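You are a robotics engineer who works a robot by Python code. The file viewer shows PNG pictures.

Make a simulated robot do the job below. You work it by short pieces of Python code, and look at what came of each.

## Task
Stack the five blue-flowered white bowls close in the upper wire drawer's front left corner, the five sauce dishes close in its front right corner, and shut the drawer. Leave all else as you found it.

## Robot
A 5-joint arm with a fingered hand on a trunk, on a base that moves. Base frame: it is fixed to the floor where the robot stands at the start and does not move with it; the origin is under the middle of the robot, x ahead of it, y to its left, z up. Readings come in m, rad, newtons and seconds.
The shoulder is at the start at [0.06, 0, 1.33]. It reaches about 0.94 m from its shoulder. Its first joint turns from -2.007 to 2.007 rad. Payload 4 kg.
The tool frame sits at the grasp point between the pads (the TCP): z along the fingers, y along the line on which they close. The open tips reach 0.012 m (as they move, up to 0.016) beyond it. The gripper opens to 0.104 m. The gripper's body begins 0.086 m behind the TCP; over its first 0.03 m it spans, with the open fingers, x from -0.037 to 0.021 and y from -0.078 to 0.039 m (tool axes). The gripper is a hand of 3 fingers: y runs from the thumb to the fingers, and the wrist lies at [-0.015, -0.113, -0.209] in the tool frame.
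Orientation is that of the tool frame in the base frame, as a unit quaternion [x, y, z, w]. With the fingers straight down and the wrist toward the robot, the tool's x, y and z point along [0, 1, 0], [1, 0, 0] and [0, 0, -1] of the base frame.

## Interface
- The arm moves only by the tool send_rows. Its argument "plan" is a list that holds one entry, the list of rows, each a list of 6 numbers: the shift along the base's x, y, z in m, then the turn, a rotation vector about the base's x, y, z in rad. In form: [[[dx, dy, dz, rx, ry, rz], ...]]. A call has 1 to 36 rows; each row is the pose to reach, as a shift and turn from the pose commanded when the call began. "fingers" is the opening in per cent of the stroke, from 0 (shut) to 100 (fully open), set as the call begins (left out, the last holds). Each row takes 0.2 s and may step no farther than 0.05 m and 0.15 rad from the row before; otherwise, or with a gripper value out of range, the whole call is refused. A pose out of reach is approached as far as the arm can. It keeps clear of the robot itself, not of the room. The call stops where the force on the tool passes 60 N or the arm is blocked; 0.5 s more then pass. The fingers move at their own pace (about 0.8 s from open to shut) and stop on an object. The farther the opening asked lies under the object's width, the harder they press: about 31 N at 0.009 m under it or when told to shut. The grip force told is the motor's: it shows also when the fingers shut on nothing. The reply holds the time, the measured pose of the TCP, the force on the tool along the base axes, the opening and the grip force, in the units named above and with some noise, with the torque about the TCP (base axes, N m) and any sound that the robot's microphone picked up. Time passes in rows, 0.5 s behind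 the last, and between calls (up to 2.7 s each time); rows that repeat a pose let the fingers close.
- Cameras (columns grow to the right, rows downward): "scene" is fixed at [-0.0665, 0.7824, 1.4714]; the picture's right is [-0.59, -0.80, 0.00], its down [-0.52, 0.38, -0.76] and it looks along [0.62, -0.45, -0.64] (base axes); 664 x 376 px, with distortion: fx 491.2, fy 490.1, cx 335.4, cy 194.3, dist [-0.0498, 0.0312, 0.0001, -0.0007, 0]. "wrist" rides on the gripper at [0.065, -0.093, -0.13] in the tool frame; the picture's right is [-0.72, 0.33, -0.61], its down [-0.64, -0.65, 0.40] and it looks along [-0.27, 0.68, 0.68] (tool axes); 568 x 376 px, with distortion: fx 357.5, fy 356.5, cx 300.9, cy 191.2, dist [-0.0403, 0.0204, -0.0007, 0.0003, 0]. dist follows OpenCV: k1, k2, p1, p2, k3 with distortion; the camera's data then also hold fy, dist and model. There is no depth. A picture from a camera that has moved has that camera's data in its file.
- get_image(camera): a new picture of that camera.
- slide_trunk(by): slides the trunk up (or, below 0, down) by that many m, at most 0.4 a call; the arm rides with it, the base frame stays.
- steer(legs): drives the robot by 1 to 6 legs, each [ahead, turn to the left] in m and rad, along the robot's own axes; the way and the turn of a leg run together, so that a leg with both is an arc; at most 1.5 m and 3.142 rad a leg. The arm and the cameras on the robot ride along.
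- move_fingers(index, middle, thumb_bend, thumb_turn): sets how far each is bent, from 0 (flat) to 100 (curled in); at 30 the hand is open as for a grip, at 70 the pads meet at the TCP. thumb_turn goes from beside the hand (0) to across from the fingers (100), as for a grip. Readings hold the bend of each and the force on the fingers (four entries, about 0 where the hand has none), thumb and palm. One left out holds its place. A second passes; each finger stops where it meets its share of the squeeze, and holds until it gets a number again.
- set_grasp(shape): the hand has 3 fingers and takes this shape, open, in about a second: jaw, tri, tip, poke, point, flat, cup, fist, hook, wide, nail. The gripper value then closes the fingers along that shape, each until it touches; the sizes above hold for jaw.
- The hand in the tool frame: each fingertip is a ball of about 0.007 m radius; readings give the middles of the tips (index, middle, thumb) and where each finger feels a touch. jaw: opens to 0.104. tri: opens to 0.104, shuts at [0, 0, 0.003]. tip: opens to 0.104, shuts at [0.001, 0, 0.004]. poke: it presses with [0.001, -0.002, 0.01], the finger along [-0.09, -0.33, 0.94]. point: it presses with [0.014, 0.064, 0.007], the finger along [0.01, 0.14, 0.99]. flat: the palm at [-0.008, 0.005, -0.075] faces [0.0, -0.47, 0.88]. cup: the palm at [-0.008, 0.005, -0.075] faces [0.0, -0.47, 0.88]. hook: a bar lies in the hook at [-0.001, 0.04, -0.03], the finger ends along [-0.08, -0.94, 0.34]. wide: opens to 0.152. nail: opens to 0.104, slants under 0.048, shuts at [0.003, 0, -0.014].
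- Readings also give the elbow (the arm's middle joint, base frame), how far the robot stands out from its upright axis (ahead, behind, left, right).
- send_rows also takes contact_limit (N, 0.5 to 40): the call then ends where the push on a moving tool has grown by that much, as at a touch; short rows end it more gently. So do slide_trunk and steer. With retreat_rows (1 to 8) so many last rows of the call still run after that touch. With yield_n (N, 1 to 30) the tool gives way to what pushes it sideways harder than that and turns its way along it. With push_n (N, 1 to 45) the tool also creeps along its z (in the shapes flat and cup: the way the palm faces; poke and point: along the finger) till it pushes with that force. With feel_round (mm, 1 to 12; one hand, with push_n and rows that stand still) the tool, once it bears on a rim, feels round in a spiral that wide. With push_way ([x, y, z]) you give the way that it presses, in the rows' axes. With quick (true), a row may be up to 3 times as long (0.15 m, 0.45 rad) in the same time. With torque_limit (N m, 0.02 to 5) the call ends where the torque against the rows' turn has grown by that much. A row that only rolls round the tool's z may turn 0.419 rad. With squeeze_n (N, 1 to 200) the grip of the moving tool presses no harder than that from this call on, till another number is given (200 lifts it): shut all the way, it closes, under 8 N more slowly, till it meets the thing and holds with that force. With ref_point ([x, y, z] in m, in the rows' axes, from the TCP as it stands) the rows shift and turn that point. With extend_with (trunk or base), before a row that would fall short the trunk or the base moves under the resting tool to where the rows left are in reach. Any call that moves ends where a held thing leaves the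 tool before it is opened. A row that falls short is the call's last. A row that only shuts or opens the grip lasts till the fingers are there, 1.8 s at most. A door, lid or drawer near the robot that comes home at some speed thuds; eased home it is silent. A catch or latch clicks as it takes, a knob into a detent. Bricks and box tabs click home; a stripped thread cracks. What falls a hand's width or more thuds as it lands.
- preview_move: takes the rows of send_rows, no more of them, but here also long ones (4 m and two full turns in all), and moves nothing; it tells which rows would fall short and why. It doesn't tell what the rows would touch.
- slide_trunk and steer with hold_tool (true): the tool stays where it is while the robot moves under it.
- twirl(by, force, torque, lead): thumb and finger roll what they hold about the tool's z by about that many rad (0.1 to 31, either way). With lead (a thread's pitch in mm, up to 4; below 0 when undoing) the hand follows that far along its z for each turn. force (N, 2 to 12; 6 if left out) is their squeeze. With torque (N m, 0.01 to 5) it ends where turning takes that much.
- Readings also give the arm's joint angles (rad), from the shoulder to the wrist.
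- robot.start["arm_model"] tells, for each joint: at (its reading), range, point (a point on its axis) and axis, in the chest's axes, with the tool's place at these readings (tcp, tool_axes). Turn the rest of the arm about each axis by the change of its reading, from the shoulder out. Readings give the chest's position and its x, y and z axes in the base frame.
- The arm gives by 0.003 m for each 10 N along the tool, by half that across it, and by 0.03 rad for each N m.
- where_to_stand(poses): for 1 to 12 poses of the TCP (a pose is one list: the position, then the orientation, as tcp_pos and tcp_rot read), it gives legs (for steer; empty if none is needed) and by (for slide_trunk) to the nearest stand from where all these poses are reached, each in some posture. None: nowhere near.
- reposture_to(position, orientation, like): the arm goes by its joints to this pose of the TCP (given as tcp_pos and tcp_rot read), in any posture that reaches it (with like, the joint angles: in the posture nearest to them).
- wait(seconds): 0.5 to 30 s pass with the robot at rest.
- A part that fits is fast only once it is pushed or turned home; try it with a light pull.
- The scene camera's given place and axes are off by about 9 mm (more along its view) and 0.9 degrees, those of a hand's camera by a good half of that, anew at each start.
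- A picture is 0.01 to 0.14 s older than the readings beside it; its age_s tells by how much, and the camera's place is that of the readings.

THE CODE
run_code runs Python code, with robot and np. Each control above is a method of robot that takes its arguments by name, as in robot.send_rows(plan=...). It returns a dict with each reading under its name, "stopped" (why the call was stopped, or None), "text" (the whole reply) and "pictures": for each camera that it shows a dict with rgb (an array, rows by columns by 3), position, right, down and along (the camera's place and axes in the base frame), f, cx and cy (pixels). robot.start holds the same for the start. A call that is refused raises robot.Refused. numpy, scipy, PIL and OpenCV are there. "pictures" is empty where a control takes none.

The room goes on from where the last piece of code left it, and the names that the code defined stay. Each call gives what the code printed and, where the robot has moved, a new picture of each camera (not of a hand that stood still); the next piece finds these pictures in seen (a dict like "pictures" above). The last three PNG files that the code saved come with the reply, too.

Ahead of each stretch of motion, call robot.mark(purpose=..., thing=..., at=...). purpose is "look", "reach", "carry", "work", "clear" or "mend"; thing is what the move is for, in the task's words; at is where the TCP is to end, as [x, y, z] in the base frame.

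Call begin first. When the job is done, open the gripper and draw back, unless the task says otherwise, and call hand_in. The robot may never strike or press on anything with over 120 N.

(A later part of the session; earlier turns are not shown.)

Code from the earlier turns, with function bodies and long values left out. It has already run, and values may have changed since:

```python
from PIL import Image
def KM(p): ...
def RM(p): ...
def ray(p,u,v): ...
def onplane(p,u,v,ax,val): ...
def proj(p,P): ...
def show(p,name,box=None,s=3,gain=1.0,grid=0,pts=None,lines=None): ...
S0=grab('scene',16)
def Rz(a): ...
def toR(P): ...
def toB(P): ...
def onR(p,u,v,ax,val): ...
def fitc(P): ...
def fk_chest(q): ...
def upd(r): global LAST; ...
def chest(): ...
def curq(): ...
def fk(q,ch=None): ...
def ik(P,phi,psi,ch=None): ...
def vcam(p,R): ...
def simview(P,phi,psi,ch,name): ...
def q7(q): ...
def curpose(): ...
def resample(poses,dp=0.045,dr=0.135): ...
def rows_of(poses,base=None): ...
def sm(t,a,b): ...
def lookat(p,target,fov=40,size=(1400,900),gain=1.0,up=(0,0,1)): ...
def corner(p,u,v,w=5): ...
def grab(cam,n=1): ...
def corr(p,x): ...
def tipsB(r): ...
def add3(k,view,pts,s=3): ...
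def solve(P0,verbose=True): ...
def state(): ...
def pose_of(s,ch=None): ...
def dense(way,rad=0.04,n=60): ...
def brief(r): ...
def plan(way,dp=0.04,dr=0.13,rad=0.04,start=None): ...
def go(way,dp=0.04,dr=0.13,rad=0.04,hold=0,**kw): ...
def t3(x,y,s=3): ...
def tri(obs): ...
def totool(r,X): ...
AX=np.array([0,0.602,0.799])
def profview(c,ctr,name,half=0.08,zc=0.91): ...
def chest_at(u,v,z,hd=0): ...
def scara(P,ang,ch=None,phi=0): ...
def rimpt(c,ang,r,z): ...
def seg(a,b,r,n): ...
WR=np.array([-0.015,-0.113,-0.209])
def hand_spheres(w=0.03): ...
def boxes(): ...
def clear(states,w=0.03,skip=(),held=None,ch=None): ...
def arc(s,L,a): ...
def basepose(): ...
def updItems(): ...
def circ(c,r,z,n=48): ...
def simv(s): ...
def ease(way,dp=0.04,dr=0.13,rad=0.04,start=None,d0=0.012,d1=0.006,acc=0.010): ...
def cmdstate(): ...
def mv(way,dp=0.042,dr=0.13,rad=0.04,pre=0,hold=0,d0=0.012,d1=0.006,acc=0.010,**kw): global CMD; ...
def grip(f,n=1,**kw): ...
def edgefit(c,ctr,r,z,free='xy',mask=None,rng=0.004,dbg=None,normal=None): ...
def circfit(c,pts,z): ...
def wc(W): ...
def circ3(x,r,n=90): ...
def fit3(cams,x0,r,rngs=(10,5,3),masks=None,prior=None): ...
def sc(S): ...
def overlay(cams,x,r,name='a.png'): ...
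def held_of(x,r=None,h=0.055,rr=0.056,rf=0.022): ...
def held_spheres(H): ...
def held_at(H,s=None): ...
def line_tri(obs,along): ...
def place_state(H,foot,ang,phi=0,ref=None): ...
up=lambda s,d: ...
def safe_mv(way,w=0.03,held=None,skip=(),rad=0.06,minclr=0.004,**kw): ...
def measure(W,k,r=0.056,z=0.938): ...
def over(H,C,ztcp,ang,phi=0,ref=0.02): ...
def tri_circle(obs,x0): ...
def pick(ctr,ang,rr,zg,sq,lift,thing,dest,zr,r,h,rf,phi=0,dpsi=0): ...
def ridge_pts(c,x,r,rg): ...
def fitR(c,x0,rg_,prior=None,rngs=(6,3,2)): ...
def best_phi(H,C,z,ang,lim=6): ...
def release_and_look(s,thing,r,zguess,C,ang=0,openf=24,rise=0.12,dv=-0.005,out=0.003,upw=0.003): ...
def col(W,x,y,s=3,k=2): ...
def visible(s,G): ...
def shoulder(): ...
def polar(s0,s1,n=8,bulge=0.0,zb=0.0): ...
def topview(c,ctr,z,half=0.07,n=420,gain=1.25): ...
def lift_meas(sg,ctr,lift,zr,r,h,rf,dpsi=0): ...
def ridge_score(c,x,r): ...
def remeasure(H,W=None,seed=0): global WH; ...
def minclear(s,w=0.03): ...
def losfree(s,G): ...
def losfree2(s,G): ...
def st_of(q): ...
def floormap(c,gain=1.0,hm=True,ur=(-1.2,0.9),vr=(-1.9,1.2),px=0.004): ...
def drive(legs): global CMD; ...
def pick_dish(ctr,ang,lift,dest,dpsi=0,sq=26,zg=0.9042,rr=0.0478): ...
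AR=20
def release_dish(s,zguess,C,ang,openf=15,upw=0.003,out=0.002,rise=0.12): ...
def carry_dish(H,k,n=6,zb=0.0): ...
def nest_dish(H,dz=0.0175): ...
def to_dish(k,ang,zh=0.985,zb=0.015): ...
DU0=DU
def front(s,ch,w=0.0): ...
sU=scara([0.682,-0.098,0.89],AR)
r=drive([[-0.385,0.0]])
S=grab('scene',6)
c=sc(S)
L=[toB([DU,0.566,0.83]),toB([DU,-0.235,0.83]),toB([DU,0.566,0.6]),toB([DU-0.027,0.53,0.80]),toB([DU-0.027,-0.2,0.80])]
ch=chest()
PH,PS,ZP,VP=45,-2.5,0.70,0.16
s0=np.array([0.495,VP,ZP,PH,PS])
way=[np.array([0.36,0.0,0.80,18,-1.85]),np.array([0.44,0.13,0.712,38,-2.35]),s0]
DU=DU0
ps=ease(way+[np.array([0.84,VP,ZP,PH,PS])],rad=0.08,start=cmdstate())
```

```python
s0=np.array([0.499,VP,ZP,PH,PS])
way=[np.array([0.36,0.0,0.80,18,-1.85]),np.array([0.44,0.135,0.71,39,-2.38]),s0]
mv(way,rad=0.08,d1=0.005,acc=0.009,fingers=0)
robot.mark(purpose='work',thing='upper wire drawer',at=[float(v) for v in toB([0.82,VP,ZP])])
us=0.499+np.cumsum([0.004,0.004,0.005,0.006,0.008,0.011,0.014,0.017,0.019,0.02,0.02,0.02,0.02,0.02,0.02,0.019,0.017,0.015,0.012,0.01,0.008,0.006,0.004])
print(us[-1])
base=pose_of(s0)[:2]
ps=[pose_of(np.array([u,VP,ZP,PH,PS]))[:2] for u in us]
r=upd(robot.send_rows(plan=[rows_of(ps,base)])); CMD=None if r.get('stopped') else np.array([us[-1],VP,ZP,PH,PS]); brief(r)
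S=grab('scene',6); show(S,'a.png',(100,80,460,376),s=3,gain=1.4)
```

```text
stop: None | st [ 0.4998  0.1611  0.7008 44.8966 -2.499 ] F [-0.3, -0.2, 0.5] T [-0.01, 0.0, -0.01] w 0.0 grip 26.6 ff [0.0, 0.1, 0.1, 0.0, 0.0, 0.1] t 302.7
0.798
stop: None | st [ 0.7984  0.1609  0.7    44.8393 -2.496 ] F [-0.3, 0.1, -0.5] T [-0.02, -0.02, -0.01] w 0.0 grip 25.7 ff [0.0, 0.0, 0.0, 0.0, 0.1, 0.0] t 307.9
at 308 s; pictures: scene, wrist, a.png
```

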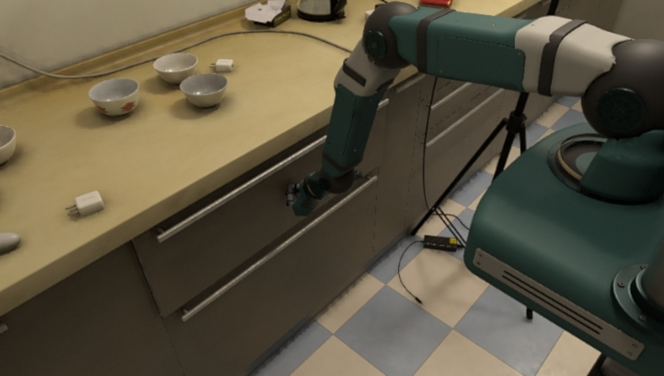

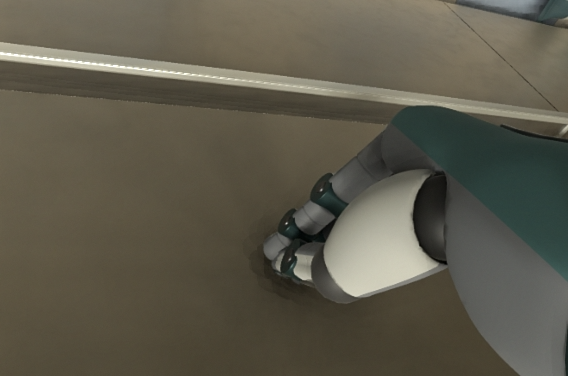

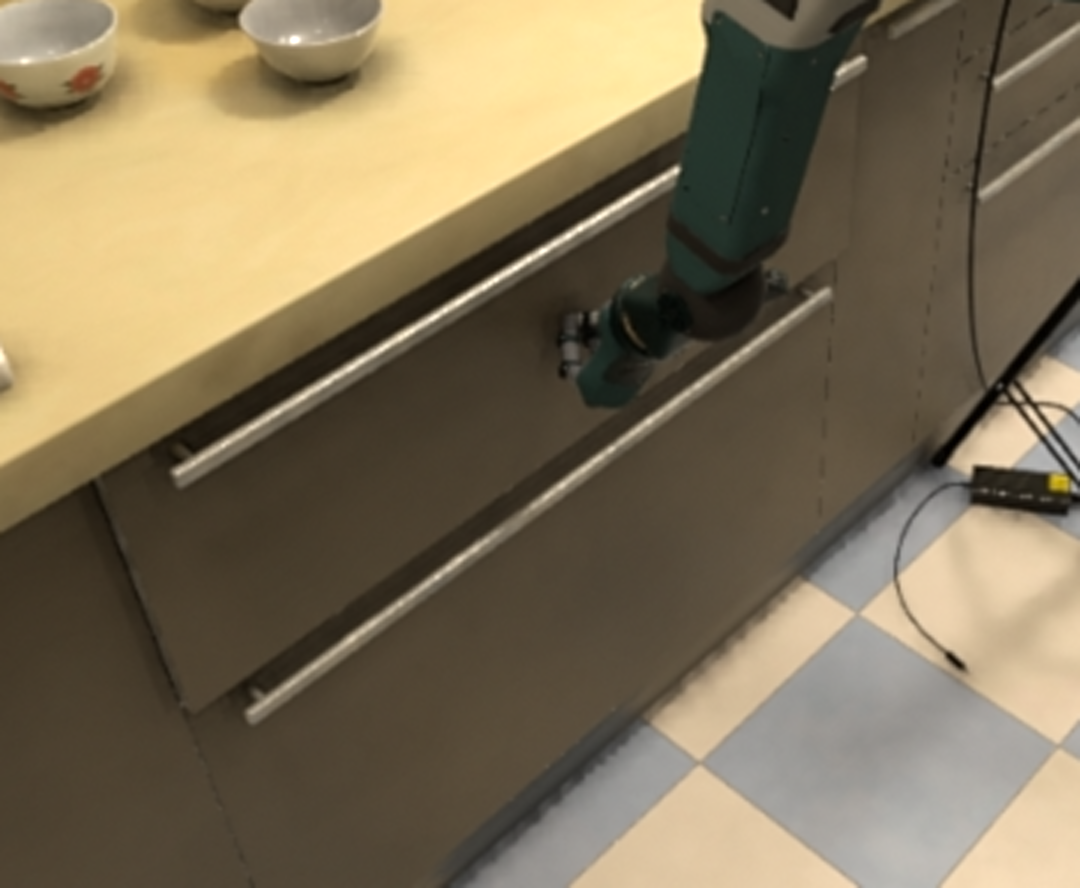

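```python
r=mv([np.array([0.834,VP,ZP,PH,PS])],dp=0.003,d0=0.003,d1=0.003,acc=0,contact_limit=10)
print(r['text'])
S=grab('scene',8)
def crop(P,box,s=4,g=1.6):
    a=np.clip(P['rgb'].astype(float)*g,0,255).astype(np.uint8)
    return np.array(Image.fromarray(a).crop(box).resize(((box[2]-box[0])*s,(box[3]-box[1])*s),Image.BICUBIC))
Image.fromarray(np.hstack([crop(S0,(110,200,240,350),5),crop(S,(110,200,240,350),5)])).save('a.png')
```

```text
stop: stopped in row 9: the force on the tool changed by as much as was asked; the commanded pose now lies on the row's line, as far along as the tool got | st [ 0.8151  0.1613  0.6993 44.8393 -2.496 ] F [-2.7, 0.0, 0.0] T [0.01, -0.03, 0.0] w 0.0 grip 26.2 ff [0.0, 0.0, 0.1, 0.0, 0.1, 0.0] t 310.2
   > heard: click
   > stopped in row 9: the force on the tool changed by as much as was asked; the commanded pose now lies on the row's line, as far along as the tool got
clock: 310.2
tcp_pos: [0.7693, 0.3139, 0.6993]
tcp_rot: [-0.34, 0.706, -0.385, 0.488]
force: [-2.7, 0.0, 0.0]
torque: [0.01, -0.03, 0.0]
width: 0.0
grip_force: 26.2
shape: jaw
bend: [70.0, 72.0, 74.0, 100.0]
finger forces: [0.0, 0.0, 0.1, 0.0, 0.1, 0.0]
fingertips: [[0.0074, 0.0026, 0.004], [-0.0115, -0.0003, 0.0024], [-0.0016, -0.0008, 0.0013]]
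joint angles: [-0.005, 1.576, 0.0, 1.265, 0.0, -0.482, -2.496]
elbow: [0.4485, 0.2934, 1.1805]
joints allow a turn about the tool's z of: [0.0, 0.0]
trunk travel left (down, up): [-0.733, 0.257]
robot x, y, heading: [0.0507, 0.2295, 0.151]
stands out: [0.737, 0.286, 0.326, 0.326]
chest position: [0.0525, 0.2292, 1.2201]
chest axes: [[0.9876, 0.1571, 0.0001], [-0.1571, 0.9876, 0.0], [-0.0001, 0.0, 1.0]]
heard: click
stopped in row 9: the force on the tool changed by as much as was asked; the commanded pose now lies on the row's line, as far along as the tool got
at 310 s; pictures: scene, wrist, a.png
```

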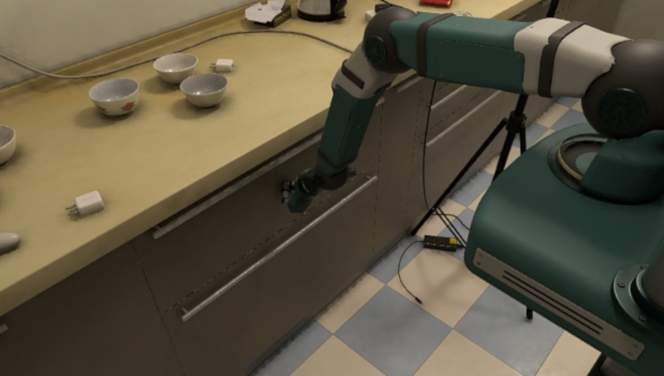

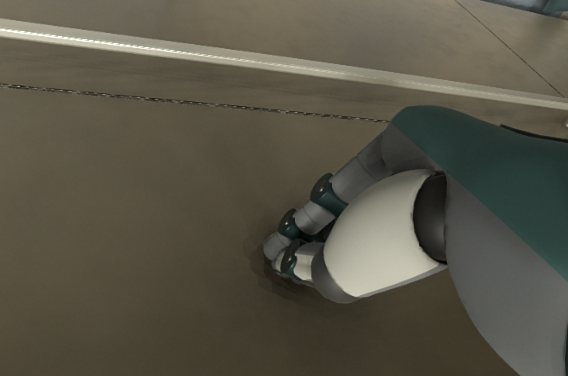

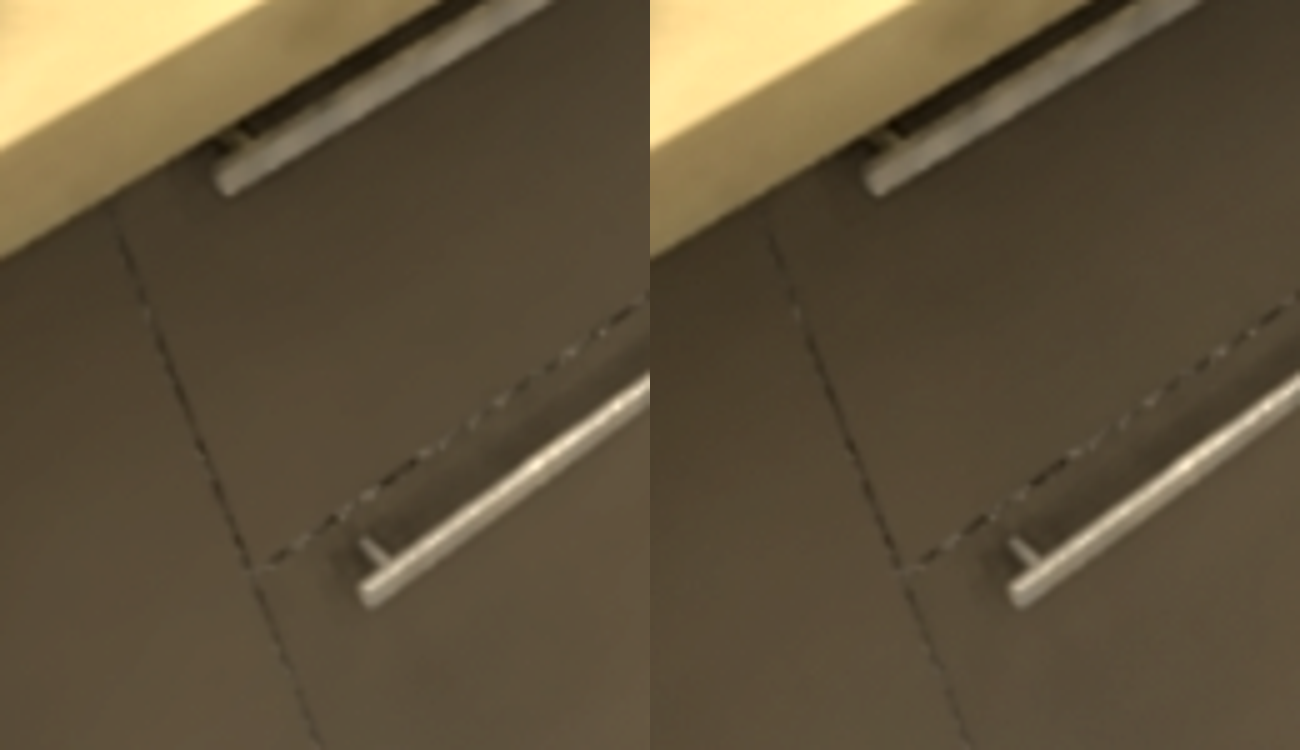

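```python
DU=0.833
sE=np.array([0.60,VP,0.75,38,PS])
robot.mark(purpose='clear',thing='upper wire drawer',at=[float(v) for v in toB(sE[:3])])
r=mv([np.array([0.73,VP,ZP,PH,PS]),sE],rad=0.04,d0=0.016,fingers=100)
S=grab('scene',8)
Image.fromarray(np.vstack([crop(S0,(0,0,664,376),2,1.2),crop(S,(0,0,664,376),2,1.2)])).save('a.png')
Image.fromarray(np.hstack([crop(S0,(110,200,240,350),5),crop(S,(110,200,240,350),5)])).save('b.png')
```

```text
stop: None | st [ 0.5989  0.1591  0.7507 38.0211 -2.512 ] F [-0.6, 0.3, 0.3] T [-0.03, 0.01, 0.01] w 0.0992 grip 0.1 ff [0.0, 0.1, 0.0, 0.0, 0.1, 0.1] t 312.4
at 312 s; pictures: scene, wrist, a.png, b.png
```

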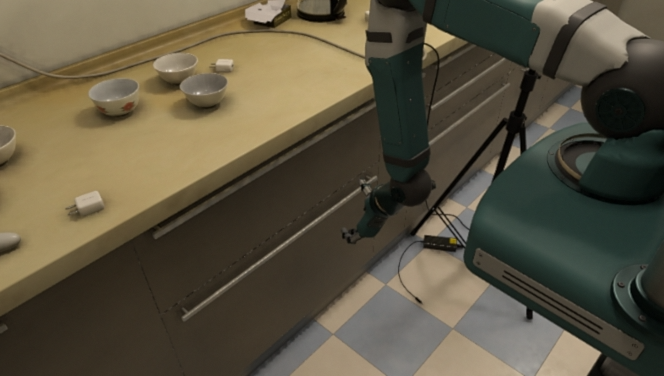

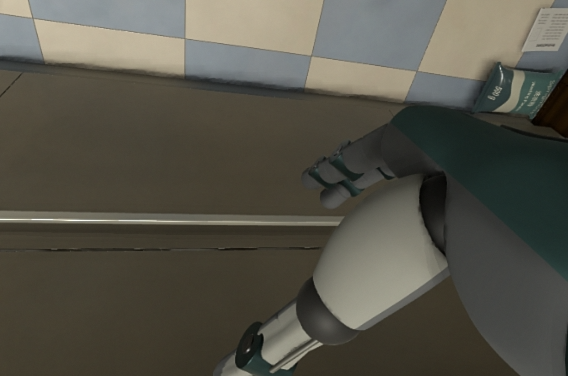

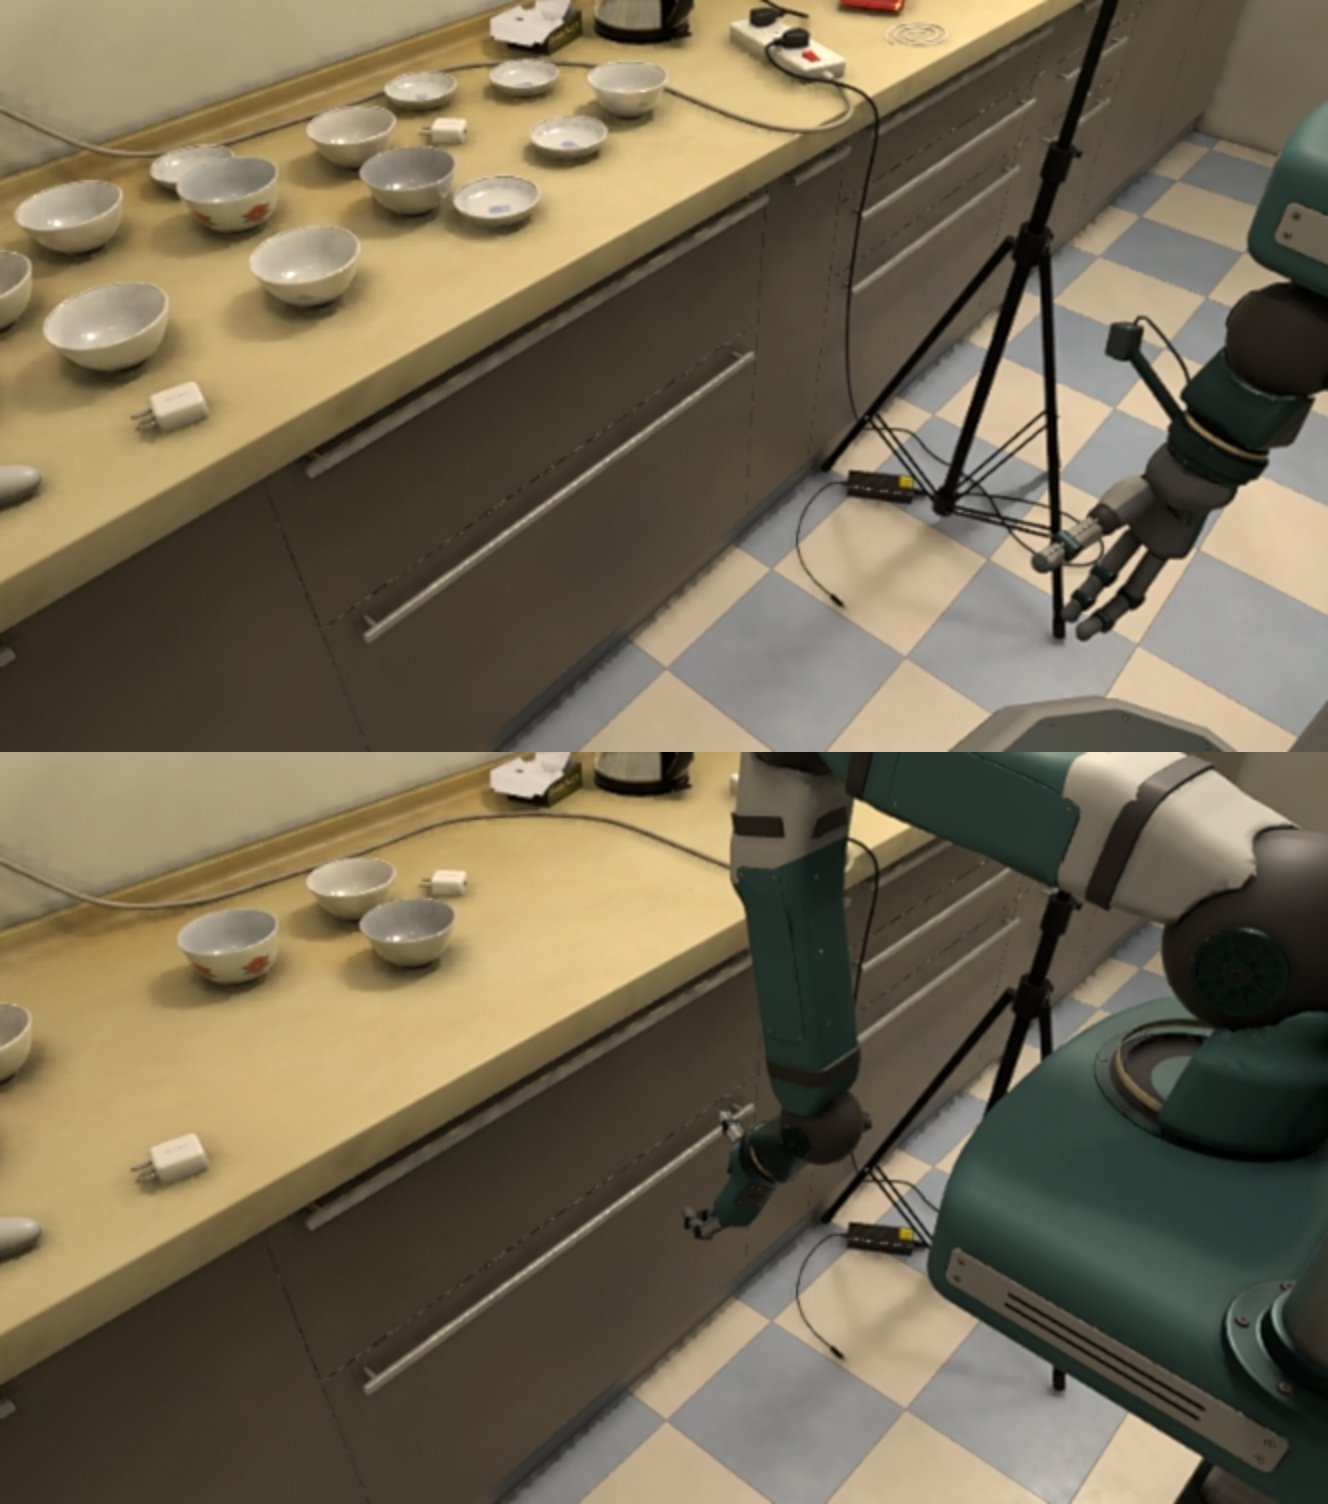

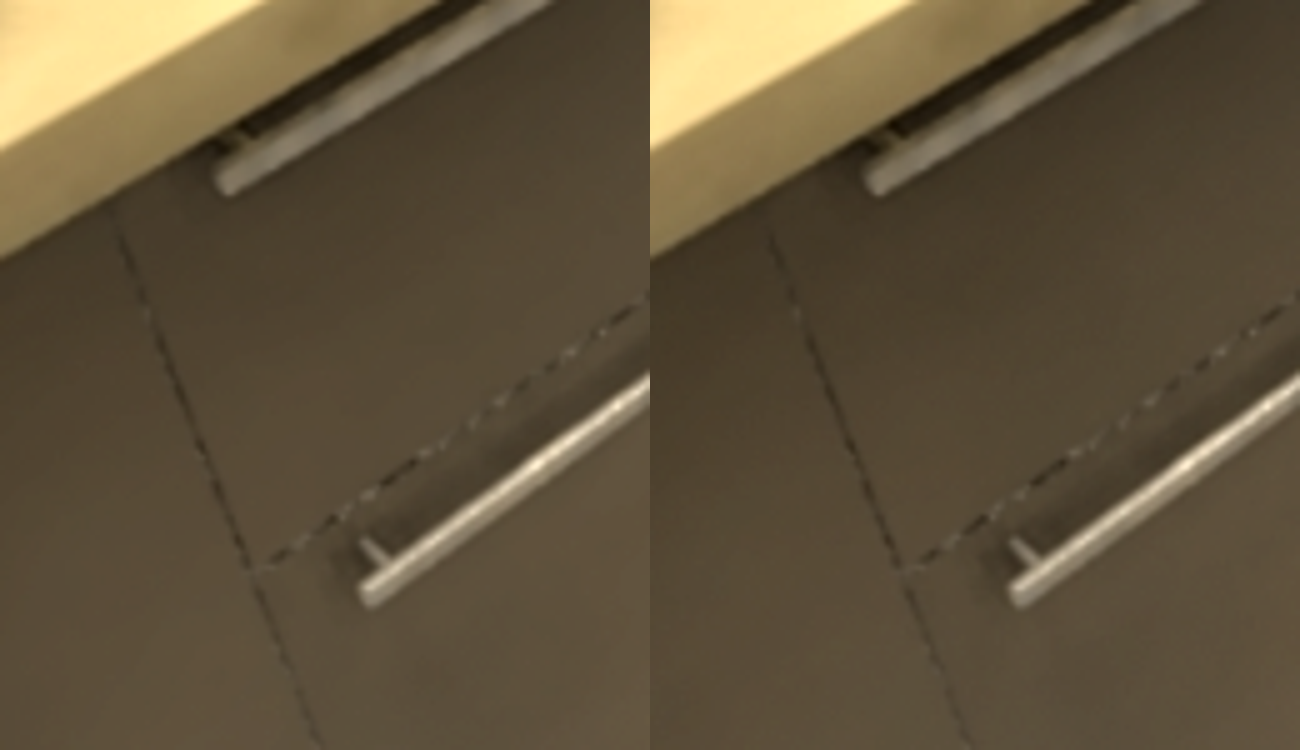

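Request:
hand_in()

```text
Handed in.
```

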